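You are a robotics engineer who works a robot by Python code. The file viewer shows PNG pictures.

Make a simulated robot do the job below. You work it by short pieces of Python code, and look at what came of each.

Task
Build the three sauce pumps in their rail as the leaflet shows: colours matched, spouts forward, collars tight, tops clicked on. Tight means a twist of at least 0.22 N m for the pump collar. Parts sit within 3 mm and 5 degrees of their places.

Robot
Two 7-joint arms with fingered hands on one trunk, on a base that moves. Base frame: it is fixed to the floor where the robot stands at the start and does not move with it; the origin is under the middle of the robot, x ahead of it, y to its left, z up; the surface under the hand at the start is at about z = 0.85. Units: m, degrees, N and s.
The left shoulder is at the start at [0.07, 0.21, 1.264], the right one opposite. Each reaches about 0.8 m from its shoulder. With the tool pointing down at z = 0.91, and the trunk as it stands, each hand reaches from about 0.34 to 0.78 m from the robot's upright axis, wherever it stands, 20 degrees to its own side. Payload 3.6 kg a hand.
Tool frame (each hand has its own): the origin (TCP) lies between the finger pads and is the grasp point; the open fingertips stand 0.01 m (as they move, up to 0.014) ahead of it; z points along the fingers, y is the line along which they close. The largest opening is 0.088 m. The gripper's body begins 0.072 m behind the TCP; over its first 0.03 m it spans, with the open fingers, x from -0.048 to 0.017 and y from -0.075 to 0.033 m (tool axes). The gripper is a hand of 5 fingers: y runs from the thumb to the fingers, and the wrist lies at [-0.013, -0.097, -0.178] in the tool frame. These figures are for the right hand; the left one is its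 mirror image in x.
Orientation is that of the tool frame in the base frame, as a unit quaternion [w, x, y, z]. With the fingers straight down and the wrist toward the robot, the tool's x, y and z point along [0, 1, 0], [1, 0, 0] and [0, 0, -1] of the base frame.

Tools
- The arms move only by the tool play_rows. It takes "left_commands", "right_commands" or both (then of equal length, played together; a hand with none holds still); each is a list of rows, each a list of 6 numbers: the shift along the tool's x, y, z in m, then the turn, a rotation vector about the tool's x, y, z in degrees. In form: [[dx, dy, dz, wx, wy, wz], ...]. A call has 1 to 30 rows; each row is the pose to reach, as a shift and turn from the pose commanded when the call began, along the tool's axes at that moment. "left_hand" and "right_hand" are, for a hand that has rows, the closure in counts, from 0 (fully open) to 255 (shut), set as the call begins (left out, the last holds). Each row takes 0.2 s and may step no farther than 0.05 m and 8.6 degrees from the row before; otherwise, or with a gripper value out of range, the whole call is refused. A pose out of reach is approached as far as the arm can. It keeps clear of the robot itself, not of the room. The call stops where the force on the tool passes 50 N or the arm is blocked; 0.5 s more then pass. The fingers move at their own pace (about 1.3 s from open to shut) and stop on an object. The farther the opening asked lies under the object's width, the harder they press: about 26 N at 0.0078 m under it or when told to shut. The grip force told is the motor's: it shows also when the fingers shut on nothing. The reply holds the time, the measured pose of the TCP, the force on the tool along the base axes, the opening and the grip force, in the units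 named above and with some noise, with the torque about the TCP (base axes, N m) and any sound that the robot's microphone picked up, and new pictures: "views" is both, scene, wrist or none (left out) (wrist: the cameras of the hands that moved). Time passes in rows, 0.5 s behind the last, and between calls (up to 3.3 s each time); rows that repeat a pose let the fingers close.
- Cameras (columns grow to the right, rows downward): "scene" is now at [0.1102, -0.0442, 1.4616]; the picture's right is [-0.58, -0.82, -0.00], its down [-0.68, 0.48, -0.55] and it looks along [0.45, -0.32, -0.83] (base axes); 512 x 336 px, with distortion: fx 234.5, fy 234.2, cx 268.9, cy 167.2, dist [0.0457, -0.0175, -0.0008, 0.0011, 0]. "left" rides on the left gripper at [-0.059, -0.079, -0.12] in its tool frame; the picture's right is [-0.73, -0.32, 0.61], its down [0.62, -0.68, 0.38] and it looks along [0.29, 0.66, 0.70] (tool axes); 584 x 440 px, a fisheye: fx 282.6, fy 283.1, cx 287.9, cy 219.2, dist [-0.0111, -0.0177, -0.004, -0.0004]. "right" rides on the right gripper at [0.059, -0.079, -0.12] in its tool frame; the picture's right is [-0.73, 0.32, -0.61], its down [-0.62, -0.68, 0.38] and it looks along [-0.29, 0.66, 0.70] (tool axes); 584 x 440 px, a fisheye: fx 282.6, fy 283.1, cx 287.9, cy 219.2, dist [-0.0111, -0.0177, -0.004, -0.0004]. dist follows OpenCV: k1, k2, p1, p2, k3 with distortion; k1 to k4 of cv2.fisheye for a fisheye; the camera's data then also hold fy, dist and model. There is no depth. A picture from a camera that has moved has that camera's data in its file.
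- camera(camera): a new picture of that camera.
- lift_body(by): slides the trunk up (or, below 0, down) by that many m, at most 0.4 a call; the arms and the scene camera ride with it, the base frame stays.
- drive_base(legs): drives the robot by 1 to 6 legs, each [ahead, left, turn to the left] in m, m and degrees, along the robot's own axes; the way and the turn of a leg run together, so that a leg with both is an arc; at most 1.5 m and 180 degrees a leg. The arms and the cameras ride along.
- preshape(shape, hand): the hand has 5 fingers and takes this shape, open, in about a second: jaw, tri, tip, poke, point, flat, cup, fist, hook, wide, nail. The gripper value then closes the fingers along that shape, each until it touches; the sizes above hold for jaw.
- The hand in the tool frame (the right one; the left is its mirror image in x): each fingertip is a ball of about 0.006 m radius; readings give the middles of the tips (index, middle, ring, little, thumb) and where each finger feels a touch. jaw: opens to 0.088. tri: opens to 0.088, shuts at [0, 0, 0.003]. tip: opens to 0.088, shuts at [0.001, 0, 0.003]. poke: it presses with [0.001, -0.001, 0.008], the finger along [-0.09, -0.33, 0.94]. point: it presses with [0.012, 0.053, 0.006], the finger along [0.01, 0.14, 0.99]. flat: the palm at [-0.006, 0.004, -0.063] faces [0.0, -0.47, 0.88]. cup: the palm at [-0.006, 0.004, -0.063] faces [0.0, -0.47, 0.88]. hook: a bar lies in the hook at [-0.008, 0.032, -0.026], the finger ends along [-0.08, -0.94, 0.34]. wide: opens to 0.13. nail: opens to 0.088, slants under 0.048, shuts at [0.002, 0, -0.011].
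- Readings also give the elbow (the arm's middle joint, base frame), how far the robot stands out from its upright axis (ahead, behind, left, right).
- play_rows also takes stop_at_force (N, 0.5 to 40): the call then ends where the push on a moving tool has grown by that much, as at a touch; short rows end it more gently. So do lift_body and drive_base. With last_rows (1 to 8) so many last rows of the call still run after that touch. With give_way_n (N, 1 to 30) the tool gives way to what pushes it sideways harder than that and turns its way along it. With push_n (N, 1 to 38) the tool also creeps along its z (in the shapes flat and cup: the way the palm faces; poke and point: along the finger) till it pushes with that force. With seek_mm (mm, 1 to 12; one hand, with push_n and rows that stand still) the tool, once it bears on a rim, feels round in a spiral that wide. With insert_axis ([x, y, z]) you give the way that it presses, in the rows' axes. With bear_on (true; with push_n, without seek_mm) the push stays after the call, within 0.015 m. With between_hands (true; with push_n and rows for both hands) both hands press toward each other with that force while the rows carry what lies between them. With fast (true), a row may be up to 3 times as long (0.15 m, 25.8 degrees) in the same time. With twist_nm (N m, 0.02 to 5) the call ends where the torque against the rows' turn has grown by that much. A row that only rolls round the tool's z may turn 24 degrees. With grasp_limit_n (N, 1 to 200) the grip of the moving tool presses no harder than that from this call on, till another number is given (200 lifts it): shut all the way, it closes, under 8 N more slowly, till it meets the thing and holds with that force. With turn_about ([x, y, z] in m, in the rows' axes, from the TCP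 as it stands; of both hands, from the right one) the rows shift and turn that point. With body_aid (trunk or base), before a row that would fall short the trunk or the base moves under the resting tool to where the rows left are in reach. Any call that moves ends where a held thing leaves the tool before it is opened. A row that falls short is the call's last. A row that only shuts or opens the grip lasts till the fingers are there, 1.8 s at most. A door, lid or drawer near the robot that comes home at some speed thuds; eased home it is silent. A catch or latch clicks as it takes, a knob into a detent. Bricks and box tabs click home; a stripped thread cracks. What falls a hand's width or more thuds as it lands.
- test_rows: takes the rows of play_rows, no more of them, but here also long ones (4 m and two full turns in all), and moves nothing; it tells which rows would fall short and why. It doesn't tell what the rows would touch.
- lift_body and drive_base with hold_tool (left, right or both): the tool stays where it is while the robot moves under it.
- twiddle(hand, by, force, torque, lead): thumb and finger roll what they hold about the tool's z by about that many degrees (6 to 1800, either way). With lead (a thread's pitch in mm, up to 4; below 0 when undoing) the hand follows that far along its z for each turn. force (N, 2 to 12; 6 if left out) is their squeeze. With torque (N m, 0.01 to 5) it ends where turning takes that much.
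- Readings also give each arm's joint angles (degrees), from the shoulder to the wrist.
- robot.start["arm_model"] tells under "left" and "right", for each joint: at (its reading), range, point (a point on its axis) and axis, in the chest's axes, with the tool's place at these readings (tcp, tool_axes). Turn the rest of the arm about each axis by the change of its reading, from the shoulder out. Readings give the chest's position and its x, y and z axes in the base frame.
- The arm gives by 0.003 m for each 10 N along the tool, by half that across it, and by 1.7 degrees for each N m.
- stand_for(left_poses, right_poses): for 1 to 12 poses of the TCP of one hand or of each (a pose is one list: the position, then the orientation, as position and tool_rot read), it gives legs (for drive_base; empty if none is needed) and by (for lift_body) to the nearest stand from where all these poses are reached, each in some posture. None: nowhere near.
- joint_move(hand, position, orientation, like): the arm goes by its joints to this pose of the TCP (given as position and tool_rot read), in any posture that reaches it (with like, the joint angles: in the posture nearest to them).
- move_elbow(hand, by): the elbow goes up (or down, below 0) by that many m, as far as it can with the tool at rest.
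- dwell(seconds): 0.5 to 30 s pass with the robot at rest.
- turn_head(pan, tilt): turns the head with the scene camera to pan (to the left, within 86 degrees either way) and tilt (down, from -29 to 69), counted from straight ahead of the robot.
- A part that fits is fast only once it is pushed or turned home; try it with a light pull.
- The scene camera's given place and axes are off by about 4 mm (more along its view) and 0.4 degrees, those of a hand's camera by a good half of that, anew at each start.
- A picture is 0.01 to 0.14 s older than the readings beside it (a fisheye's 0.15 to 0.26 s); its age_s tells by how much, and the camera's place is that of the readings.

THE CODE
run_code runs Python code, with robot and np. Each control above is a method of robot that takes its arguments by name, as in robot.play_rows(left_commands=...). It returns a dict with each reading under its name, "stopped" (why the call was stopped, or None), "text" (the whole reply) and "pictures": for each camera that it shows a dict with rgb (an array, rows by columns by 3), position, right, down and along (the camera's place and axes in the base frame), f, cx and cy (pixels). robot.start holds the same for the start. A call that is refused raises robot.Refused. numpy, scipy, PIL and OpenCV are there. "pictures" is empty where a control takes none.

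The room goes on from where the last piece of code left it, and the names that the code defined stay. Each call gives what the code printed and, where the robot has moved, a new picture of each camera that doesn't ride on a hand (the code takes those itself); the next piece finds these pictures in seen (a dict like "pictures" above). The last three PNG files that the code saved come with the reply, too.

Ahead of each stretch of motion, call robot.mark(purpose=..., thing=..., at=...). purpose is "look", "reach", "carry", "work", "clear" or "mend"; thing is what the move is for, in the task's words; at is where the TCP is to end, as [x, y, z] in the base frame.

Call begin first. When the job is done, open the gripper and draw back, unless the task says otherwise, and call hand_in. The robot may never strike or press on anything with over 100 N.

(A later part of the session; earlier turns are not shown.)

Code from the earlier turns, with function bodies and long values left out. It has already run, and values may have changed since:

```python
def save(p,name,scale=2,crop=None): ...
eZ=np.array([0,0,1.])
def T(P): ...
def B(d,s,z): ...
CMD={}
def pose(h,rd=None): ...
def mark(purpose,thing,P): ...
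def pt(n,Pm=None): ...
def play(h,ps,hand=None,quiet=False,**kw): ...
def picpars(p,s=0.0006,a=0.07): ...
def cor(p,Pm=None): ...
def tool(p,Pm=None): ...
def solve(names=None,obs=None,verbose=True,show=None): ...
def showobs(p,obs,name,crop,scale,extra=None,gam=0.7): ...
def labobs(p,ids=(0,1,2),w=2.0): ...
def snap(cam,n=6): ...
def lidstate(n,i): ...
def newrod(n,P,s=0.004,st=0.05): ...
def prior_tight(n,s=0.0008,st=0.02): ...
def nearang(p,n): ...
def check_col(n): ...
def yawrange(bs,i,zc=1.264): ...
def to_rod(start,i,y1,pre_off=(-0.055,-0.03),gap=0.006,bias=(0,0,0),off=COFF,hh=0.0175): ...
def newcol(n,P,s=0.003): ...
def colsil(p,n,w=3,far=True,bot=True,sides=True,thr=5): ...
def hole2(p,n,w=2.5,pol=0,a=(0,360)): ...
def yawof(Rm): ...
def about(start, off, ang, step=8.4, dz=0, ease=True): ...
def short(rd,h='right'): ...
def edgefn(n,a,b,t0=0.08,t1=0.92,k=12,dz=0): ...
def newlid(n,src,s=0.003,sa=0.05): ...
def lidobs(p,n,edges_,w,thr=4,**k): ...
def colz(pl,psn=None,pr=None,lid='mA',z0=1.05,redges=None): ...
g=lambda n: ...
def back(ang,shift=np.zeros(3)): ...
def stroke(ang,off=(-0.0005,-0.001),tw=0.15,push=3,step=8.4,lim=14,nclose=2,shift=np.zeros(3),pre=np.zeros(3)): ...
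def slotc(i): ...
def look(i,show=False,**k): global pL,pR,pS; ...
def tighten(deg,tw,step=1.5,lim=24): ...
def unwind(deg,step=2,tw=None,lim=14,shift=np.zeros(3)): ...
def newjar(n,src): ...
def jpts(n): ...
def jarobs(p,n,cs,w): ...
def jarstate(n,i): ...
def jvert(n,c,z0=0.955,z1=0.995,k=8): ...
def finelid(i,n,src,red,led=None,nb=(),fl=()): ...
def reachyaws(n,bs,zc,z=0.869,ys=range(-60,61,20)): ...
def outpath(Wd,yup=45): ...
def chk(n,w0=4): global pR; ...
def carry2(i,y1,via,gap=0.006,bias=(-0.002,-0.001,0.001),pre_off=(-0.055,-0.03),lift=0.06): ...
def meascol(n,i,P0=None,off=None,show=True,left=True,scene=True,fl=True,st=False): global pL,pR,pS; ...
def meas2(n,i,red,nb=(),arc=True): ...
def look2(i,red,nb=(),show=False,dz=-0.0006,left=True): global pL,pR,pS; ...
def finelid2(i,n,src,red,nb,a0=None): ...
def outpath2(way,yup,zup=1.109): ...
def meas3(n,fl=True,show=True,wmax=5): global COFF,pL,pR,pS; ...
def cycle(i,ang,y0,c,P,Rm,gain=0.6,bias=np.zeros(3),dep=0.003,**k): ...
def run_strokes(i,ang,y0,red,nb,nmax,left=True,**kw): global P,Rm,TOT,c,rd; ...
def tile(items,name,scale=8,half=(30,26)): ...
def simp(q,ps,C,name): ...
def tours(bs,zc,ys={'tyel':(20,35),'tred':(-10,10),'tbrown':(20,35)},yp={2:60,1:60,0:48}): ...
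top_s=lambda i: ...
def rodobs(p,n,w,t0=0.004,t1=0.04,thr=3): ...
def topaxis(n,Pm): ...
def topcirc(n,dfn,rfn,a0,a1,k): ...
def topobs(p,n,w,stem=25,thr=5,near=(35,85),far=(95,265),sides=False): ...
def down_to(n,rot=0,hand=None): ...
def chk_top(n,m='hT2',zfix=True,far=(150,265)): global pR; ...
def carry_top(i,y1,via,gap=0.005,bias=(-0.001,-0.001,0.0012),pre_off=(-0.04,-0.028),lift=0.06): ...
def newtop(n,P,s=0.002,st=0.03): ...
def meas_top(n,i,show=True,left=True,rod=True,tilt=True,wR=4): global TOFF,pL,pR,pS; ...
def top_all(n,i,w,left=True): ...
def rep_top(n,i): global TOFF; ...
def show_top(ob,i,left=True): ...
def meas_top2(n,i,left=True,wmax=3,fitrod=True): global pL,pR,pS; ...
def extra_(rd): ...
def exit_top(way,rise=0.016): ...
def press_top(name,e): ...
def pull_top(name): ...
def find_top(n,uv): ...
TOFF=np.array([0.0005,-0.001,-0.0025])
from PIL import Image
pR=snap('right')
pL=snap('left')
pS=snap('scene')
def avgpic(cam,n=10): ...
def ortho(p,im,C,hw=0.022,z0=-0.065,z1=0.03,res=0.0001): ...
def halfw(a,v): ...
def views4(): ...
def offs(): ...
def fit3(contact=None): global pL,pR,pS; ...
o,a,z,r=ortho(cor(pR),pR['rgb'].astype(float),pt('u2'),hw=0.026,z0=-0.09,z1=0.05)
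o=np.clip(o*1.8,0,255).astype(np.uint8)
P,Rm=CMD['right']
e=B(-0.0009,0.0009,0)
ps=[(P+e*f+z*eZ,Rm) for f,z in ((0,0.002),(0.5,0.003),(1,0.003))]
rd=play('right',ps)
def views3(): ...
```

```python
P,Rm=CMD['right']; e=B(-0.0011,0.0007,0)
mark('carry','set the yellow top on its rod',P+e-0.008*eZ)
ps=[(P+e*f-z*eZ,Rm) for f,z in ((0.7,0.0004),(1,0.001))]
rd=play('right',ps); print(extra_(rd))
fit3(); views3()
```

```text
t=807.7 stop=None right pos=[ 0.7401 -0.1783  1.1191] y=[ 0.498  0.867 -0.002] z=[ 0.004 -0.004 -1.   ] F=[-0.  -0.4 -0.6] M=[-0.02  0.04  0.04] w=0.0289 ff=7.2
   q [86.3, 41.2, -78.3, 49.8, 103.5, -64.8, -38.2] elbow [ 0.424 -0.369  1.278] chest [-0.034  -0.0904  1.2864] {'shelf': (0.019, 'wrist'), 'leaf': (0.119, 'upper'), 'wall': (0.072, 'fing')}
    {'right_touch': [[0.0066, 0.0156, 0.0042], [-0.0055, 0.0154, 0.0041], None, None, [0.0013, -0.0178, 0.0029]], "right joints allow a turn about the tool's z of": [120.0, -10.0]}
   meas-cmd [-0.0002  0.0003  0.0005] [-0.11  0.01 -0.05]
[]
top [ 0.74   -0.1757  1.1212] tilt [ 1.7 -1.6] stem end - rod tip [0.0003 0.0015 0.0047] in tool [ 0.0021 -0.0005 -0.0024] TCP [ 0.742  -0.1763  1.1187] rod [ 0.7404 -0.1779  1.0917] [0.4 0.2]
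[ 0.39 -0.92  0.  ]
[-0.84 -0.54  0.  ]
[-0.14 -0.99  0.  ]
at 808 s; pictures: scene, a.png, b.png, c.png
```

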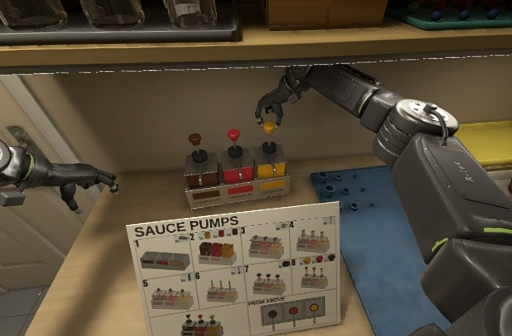

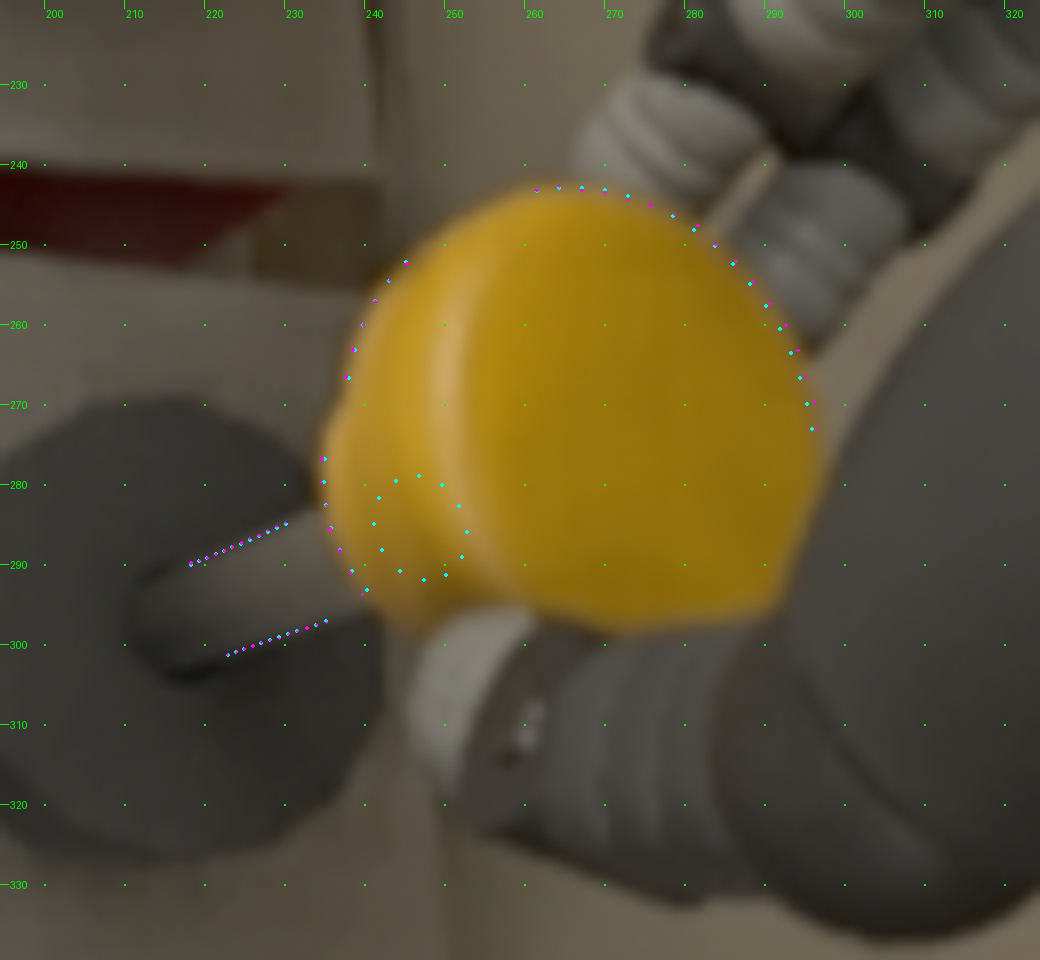

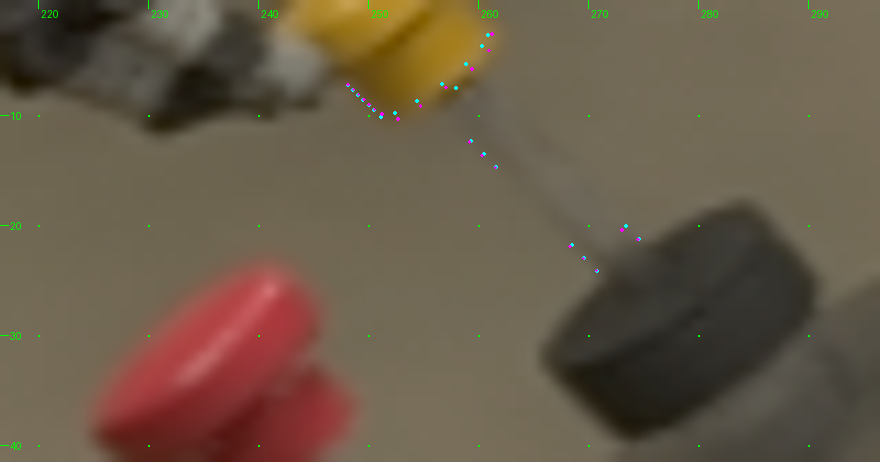

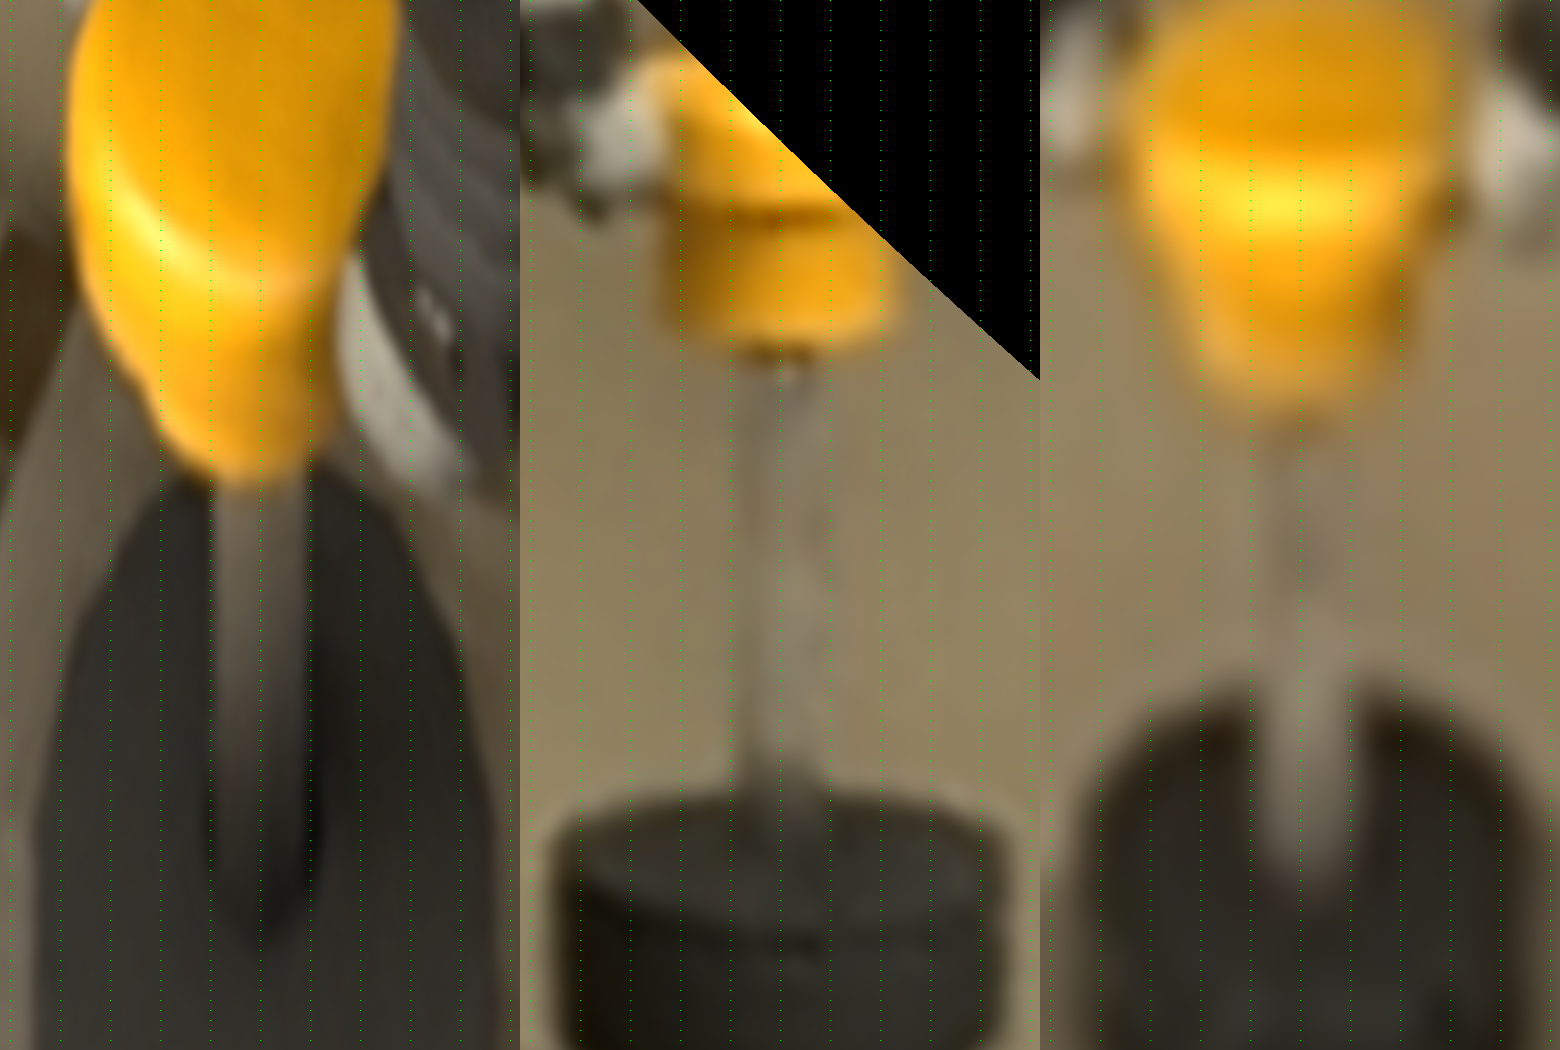

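```python
P,Rm=CMD['right']; e=B(-0.0001,-0.0011,0)
ps=[(P+e*f-z*eZ,Rm) for f,z in ((0.7,0.0005),(1,0.0012))]
rd=play('right',ps); print(extra_(rd))
fit3(); views3()
```

```text
t=808.3 stop=None right pos=[ 0.7401 -0.1791  1.1173] y=[ 0.498  0.867 -0.003] z=[ 0.002 -0.004 -1.   ] F=[0.3 0.5 0.4] M=[ 0.   -0.01  0.  ] w=0.0289 ff=7.0
   q [86.1, 41.4, -78.2, 50.0, 103.5, -64.7, -38.3] elbow [ 0.422 -0.372  1.276] chest [-0.0339 -0.0905  1.2864] {'shelf': (0.02, 'wrist'), 'leaf': (0.119, 'upper'), 'wall': (0.072, 'fing')}
    {'right_touch': [[0.0057, 0.0163, 0.0042], [-0.005, 0.0149, 0.0044], None, None, [0.0014, -0.0178, 0.0033]], "right joints allow a turn about the tool's z of": [120.0, -10.0]}
   meas-cmd [-0.0001  0.0005 -0.0001] [-0.11  0.12 -0.05]
[]
top [ 0.7396 -0.1768  1.1193] tilt [ 1.6 -1.7] stem end - rod tip [0.0001 0.0003 0.0028] in tool [ 0.0021 -0.0005 -0.0025] TCP [ 0.7416 -0.1774  1.1168] rod [ 0.7401 -0.1779  1.0917] [0.6 0. ]
[ 0.4  -0.92  0.  ]
[-0.84 -0.54  0.  ]
[-0.14 -0.99  0.  ]
at 808 s; pictures: scene, a.png, b.png, c.png
```

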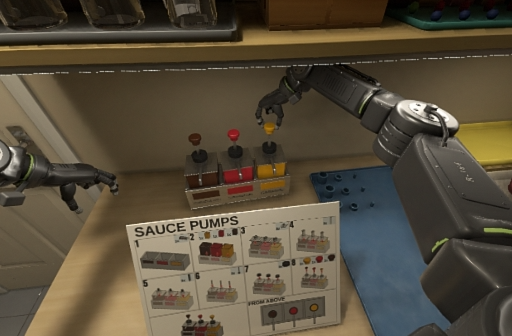

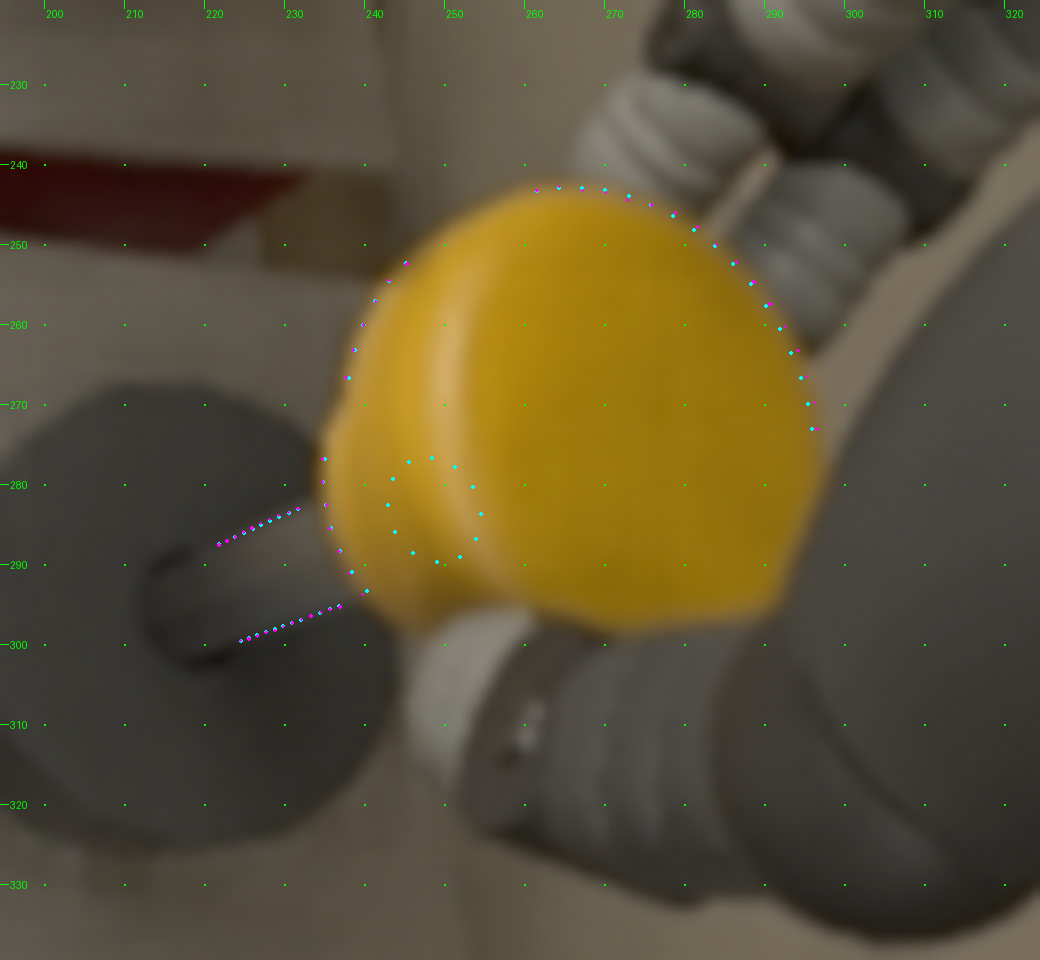

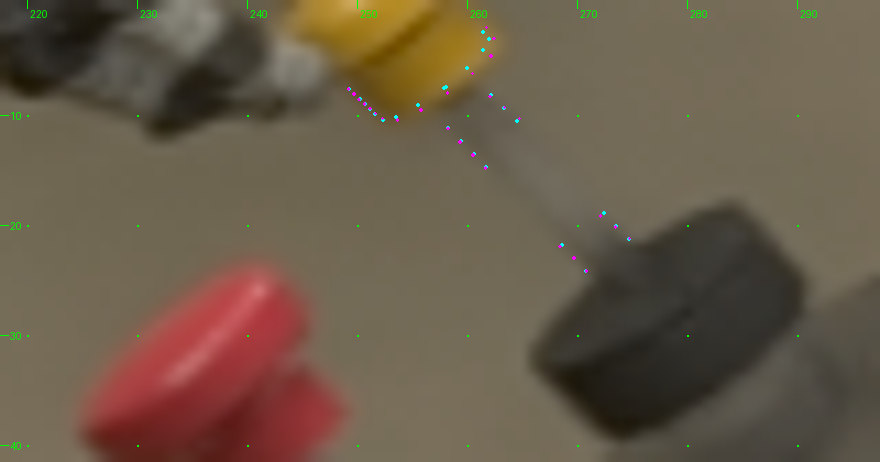

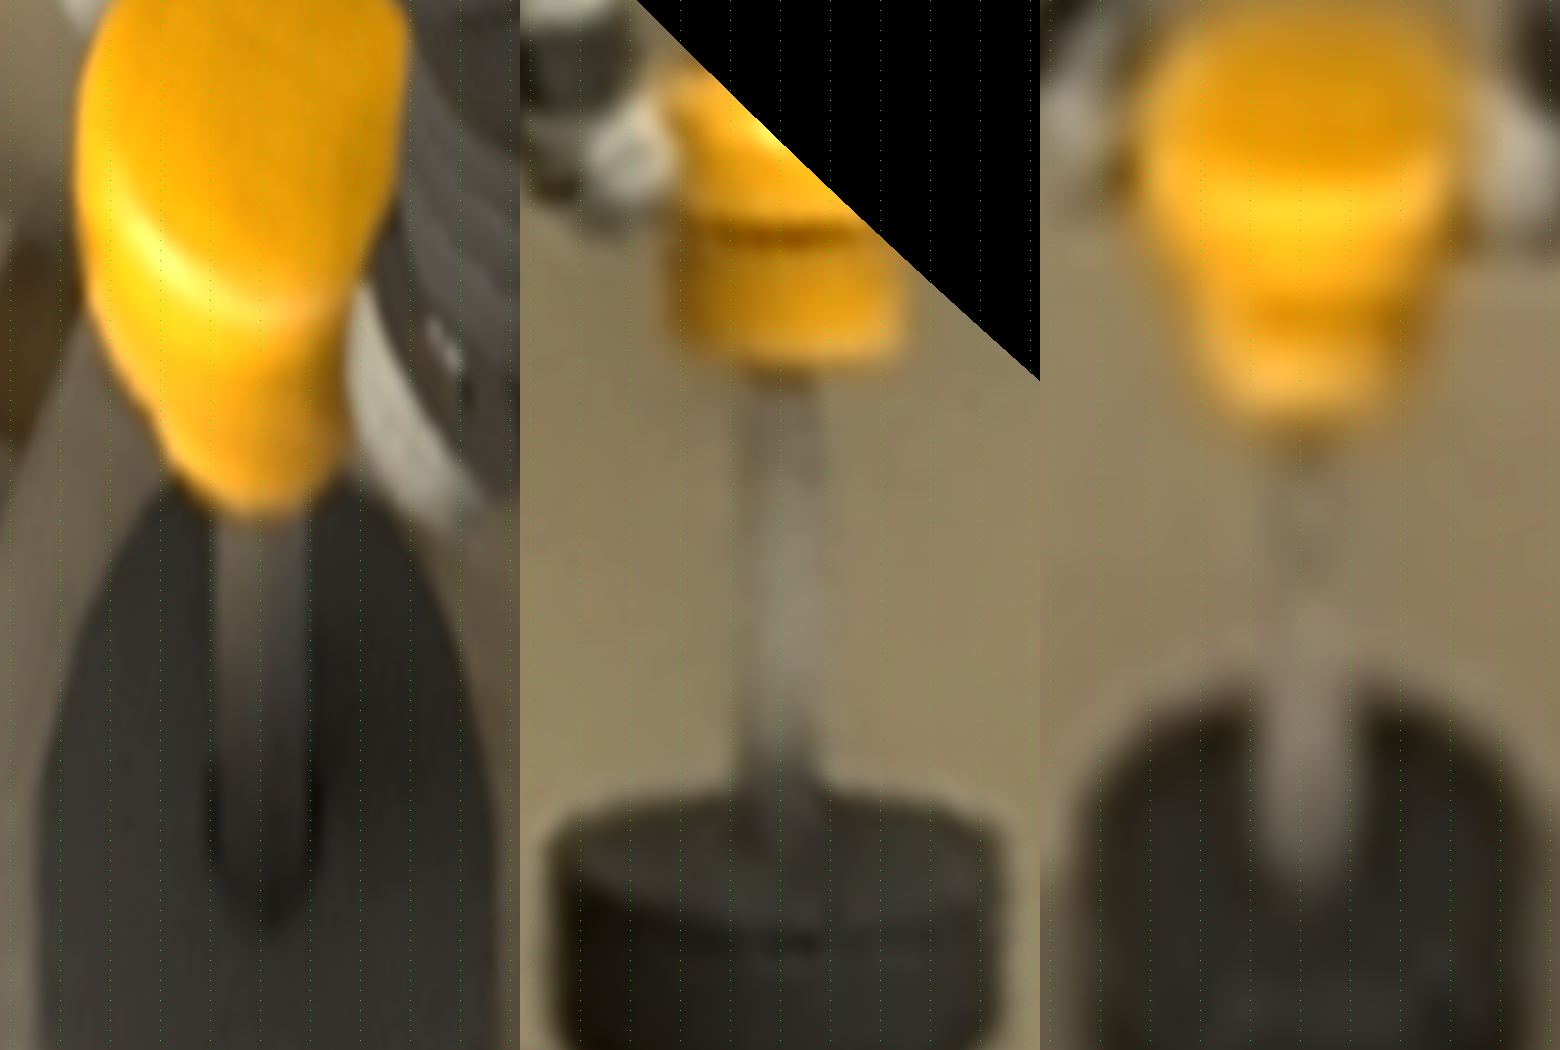

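```python
P,Rm=CMD['right']; e=B(0.0002,0.0,0)
ps=[(P+e-z*eZ,Rm) for z in (0.001,0.0022,0.0035,0.005,0.006)]
rd=play('right',ps,stop_at_force=3.5); print(extra_(rd))
fit3(); views3()
```

```text
t=809.6 stop=None right pos=[ 0.7403 -0.1788  1.1106] y=[ 0.498  0.867 -0.003] z=[ 0.002 -0.004 -1.   ] F=[-0.3  0.6  0.1] M=[ 0.   -0.01 -0.02] w=0.0289 ff=6.6
   q [85.5, 41.4, -78.1, 50.0, 103.4, -64.1, -38.5] elbow [ 0.424 -0.374  1.271] chest [-0.0339 -0.0905  1.2864] {'shelf': (0.026, 'wrist'), 'leaf': (0.117, 'upper'), 'wall': (0.072, 'fing')}
    {'right_touch': [[0.0066, 0.0162, 0.0038], [-0.0055, 0.0149, 0.0041], None, None, [0.0014, -0.0174, 0.0032]], "right joints allow a turn about the tool's z of": [120.0, -10.0]}
   meas-cmd [-0.0001  0.0009 -0.0008] [-0.11  0.12 -0.05]
[]
top [ 0.7393 -0.1767  1.1138] tilt [ 1.7 -2. ] stem end - rod tip [ 0.0004  0.0002 -0.0027] in tool [ 0.0023 -0.0009 -0.0031] TCP [ 0.7418 -0.177   1.1107] rod [ 0.7397 -0.1777  1.0917] [ 0.7 -0.1]
[ 0.4  -0.92  0.  ]
[-0.84 -0.54  0.  ]
[-0.14 -0.99  0.  ]
at 810 s; pictures: scene, a.png, b.png, c.png
```

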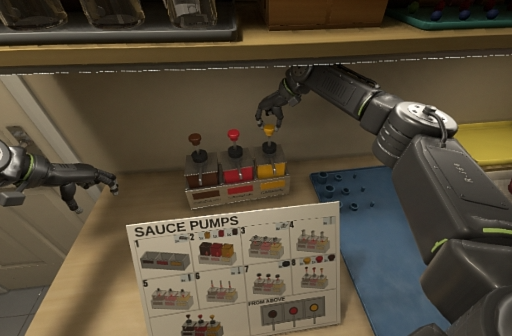

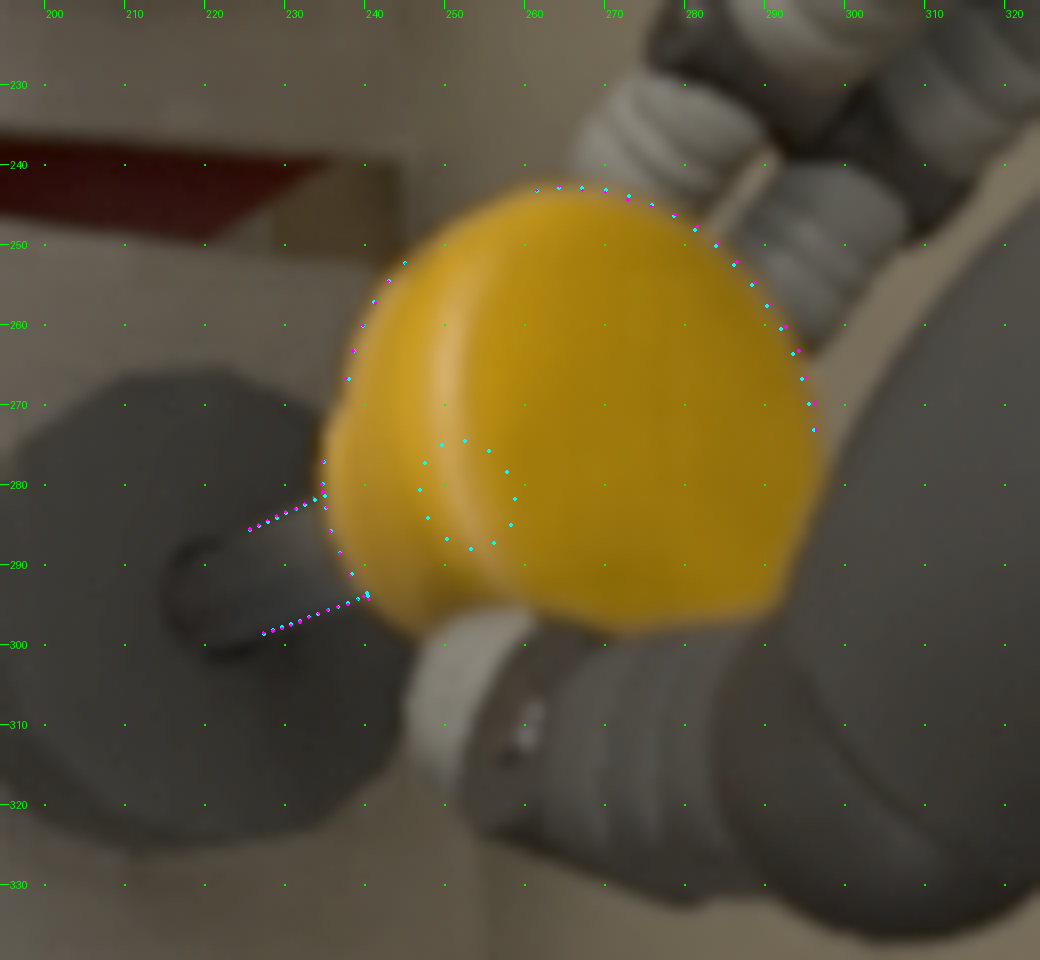

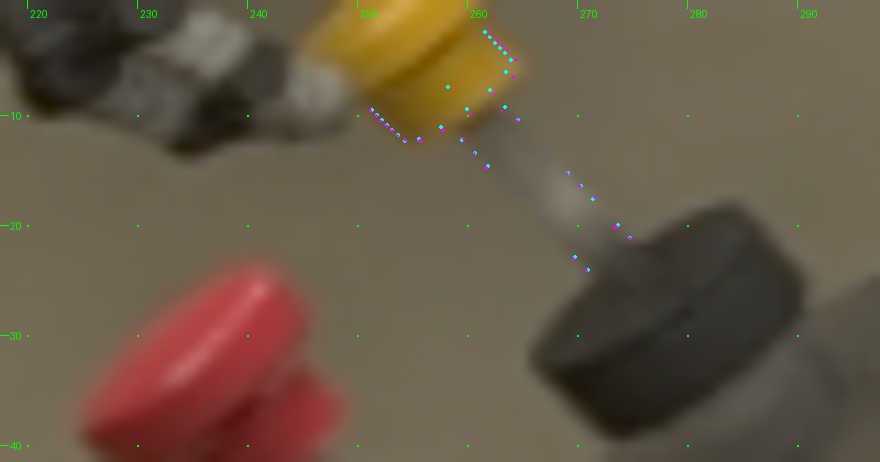

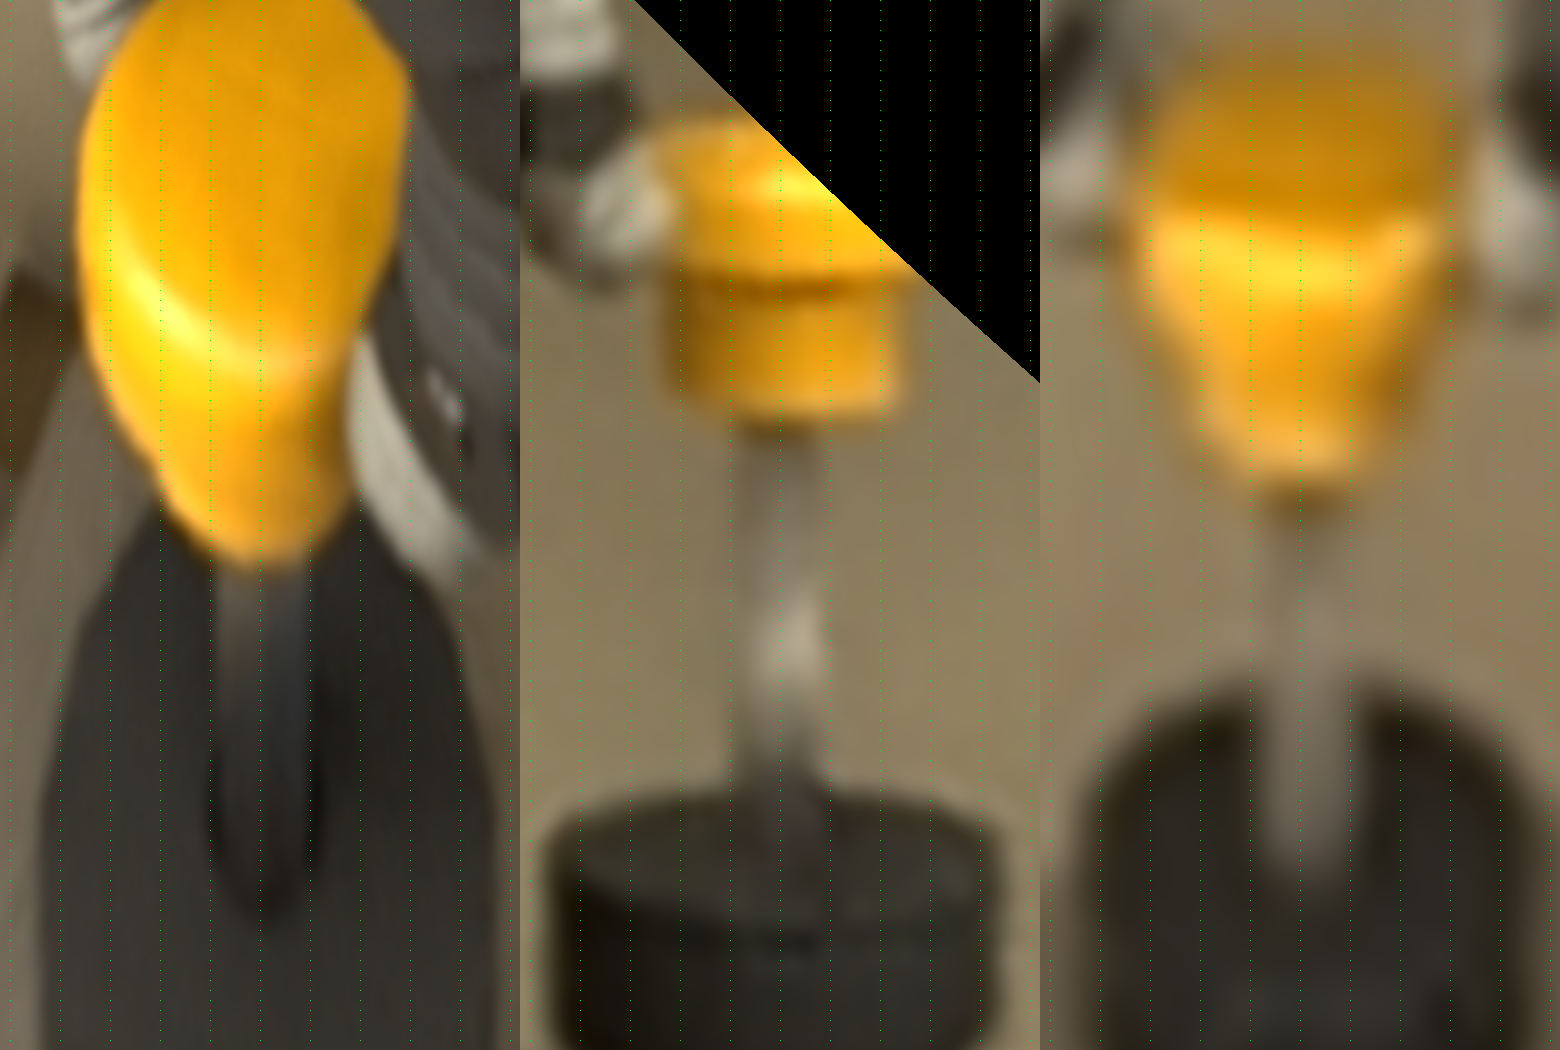

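```python
rd=press_top('yellow',B(0,0,0))
fit3(); views3()
```

```text
t=811.8 stop=stopped in row 8 (right hand): the force on the tool changed by as much as was asked; the  pos=[ 0.7412 -0.1785  1.1067] yaw=60.2 z=[ 0.008 -0.    -1.   ] F=[-0.4 -0.7  3. ] M=[-0.03 -0.01  0.  ] w=0.0265 ff=15.6 q=[84.6, 41.1, -77.4, 49.5, 103.2, -63.7, -39.0] (0.031, 'wrist') ['heard: snap']
[[0.0062, 0.0158, 0.0044], [-0.0082, 0.0142, 0.0048], None, None, [0.0002, -0.0174, 0.0029]] ['heard: snap', "stopped in row 8 (right hand): the force on the tool changed by as much as was asked; the commanded pose now lies on the row's line, as far along as the tool got"]
top [ 0.7401 -0.1765  1.1082] tilt [ 1.4 -1.5] stem end - rod tip [ 0.0017  0.0009 -0.0083] in tool [ 0.0019 -0.0006 -0.0028] TCP [ 0.7421 -0.177   1.1054] rod [ 0.7391 -0.1781  1.0917] [2.  0.8]
[ 0.4  -0.92  0.  ]
[-0.84 -0.54  0.  ]
[-0.14 -0.99  0.  ]
at 812 s; pictures: scene, a.png, b.png, c.png
```

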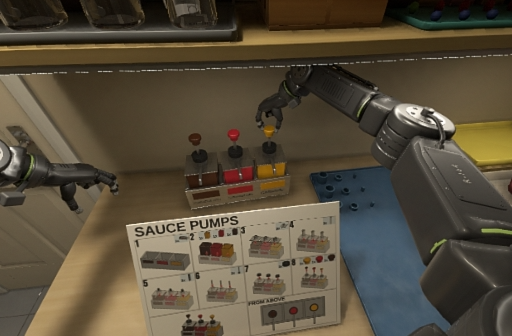

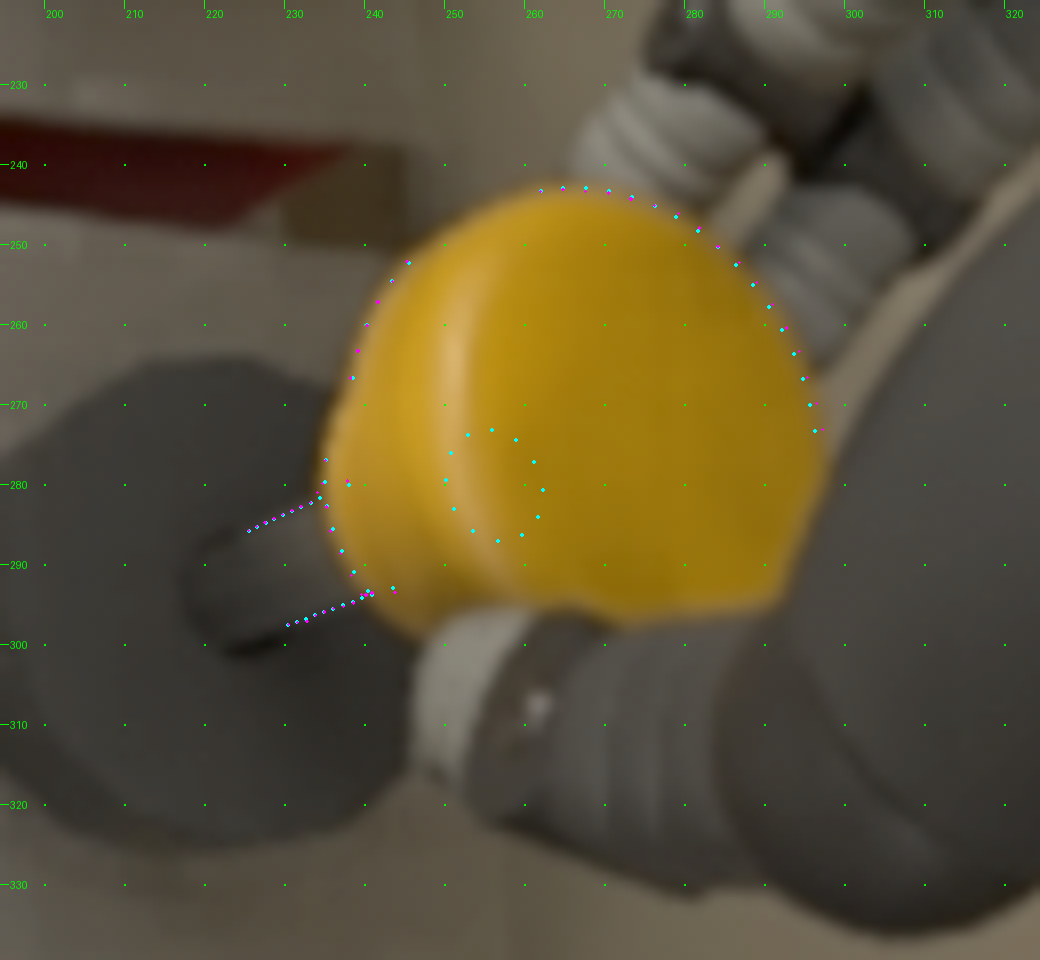

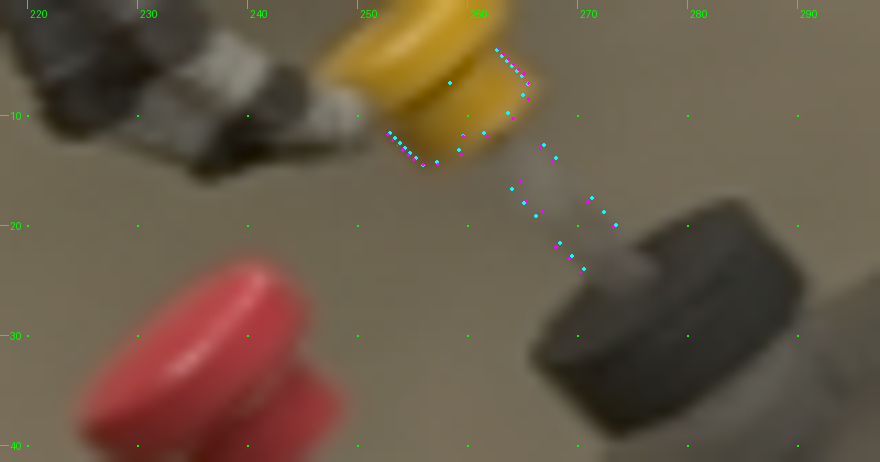

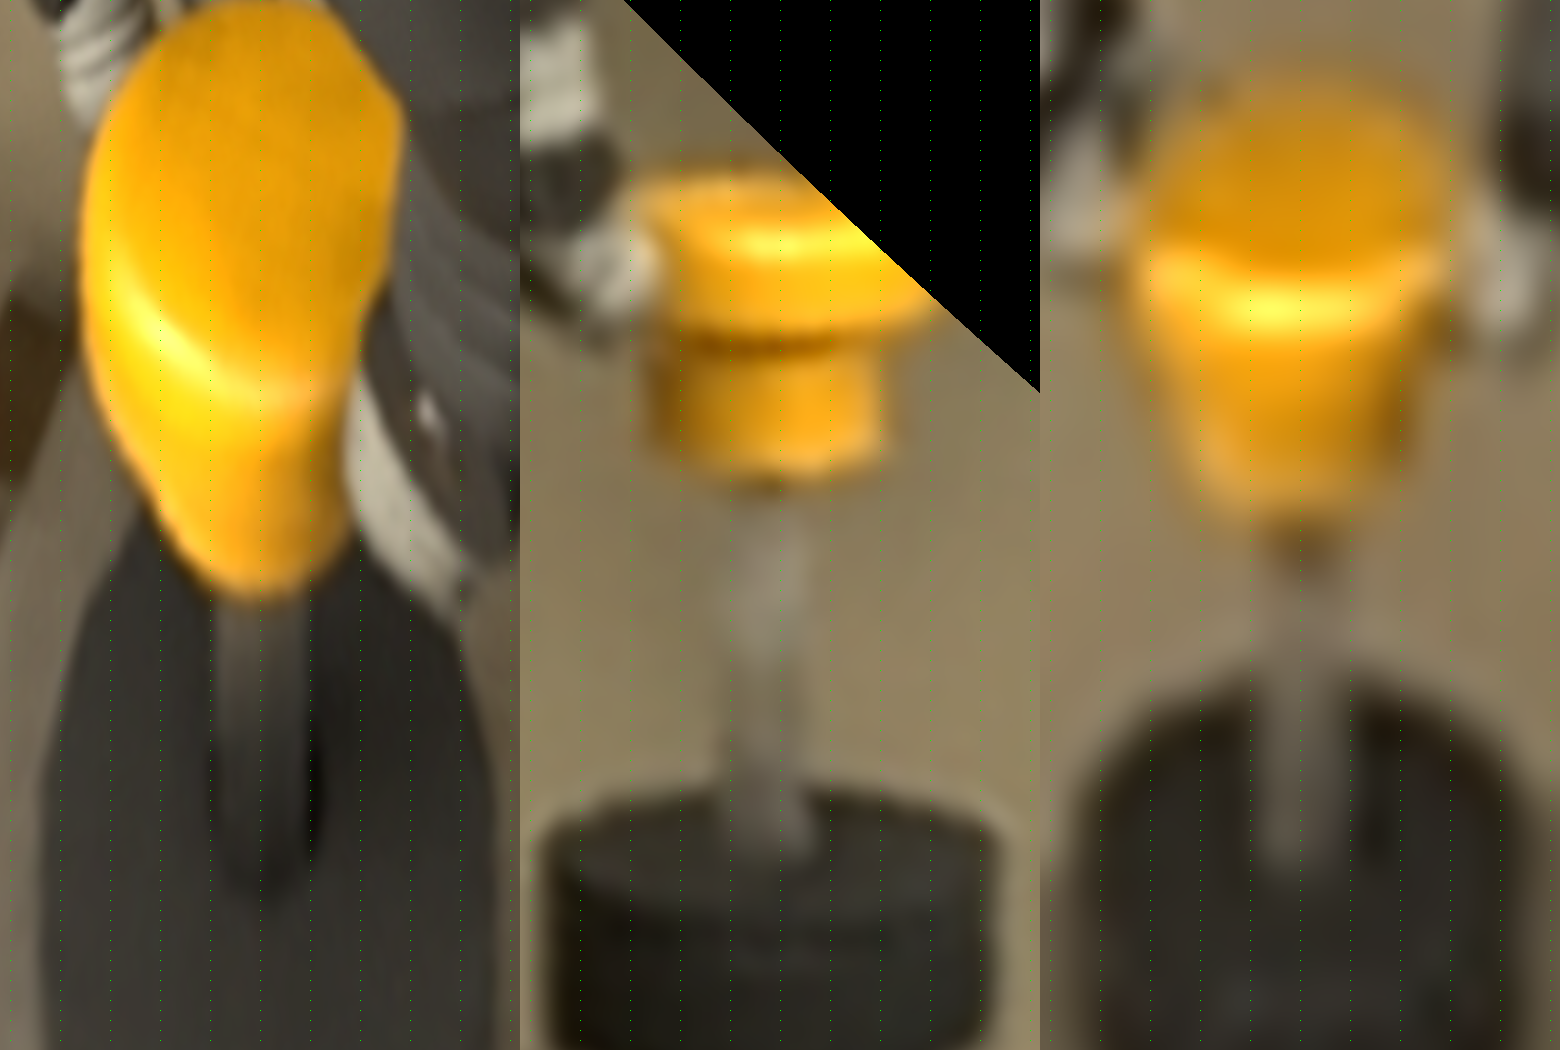

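```python
rd=pull_top('yellow')
print(T(pose('right')[0]).round(4))
```

```text
t=813.1 stop=None pos=[ 0.7395 -0.179   1.1087] yaw=60.0 z=[-0.004  0.    -1.   ] F=[-0.1  0.6 -1.4] M=[ 0.02 -0.01  0.01] w=0.0261 ff=11.2 q=[84.9, 41.1, -77.3, 49.4, 103.3, -64.4, -38.9] (0.029, 'wrist') []
[0.2, -0.15, -0.81] []
[ 0.7395 -0.179   1.1087]
at 813 s; pictures: scene
```

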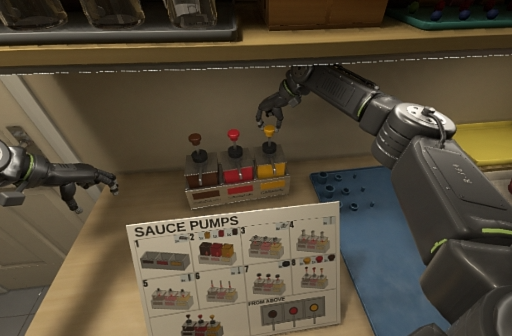

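```python
pR=snap('right',10); pL=snap('left',12); pS=snap('scene',12)
save(pR,'c.png',2)
EDG=[('FL','FR',0.03,0.4),('FL','FR',0.6,0.97),('FL','BL',0.05,0.9),('FR','BR',0.05,0.9)]
for w in(2.5,1.5):
    lo=lidobs(pR,'m2',EDG,w+1)
    ob0=[o for o in labobs(pS,w=1.5)+labobs(pL,w=1.5)+lo if len(o[2])]; solve(picpars(pR)+picpars(pS)+picpars(pL),ob0,verbose=False)
obS=sum([lidobs(pS,'m%d'%i,EDG,1.5) for i in range(3)],[]); obL=sum([lidobs(pL,'m%d'%i,EDG,2) for i in range(3)],[]); obR=sum([lidobs(pR,'m%d'%i,EDG,3) for i in range(3)],[])
showobs(pS,obS+labobs(pS,w=1.5),'a.png',(175,115,305,215),8); showobs(pL,obL+labobs(pL,w=1.5),'b.png',(190,0,370,210),5); showobs(pR,obR,'c.png',(60,30,400,420),3)
for i in range(3): lidstate('m%d'%i,i)
```

```text
m0 back,left,z [  -0.4   -0.5 1004.9] yaw -0.89
m1 back,left,z [   0.8    0.3 1005. ] yaw 1.38
m2 back,left,z [   1.3    1.3 1004.9] yaw -1.47
at 813 s; pictures: a.png, b.png, c.png
```

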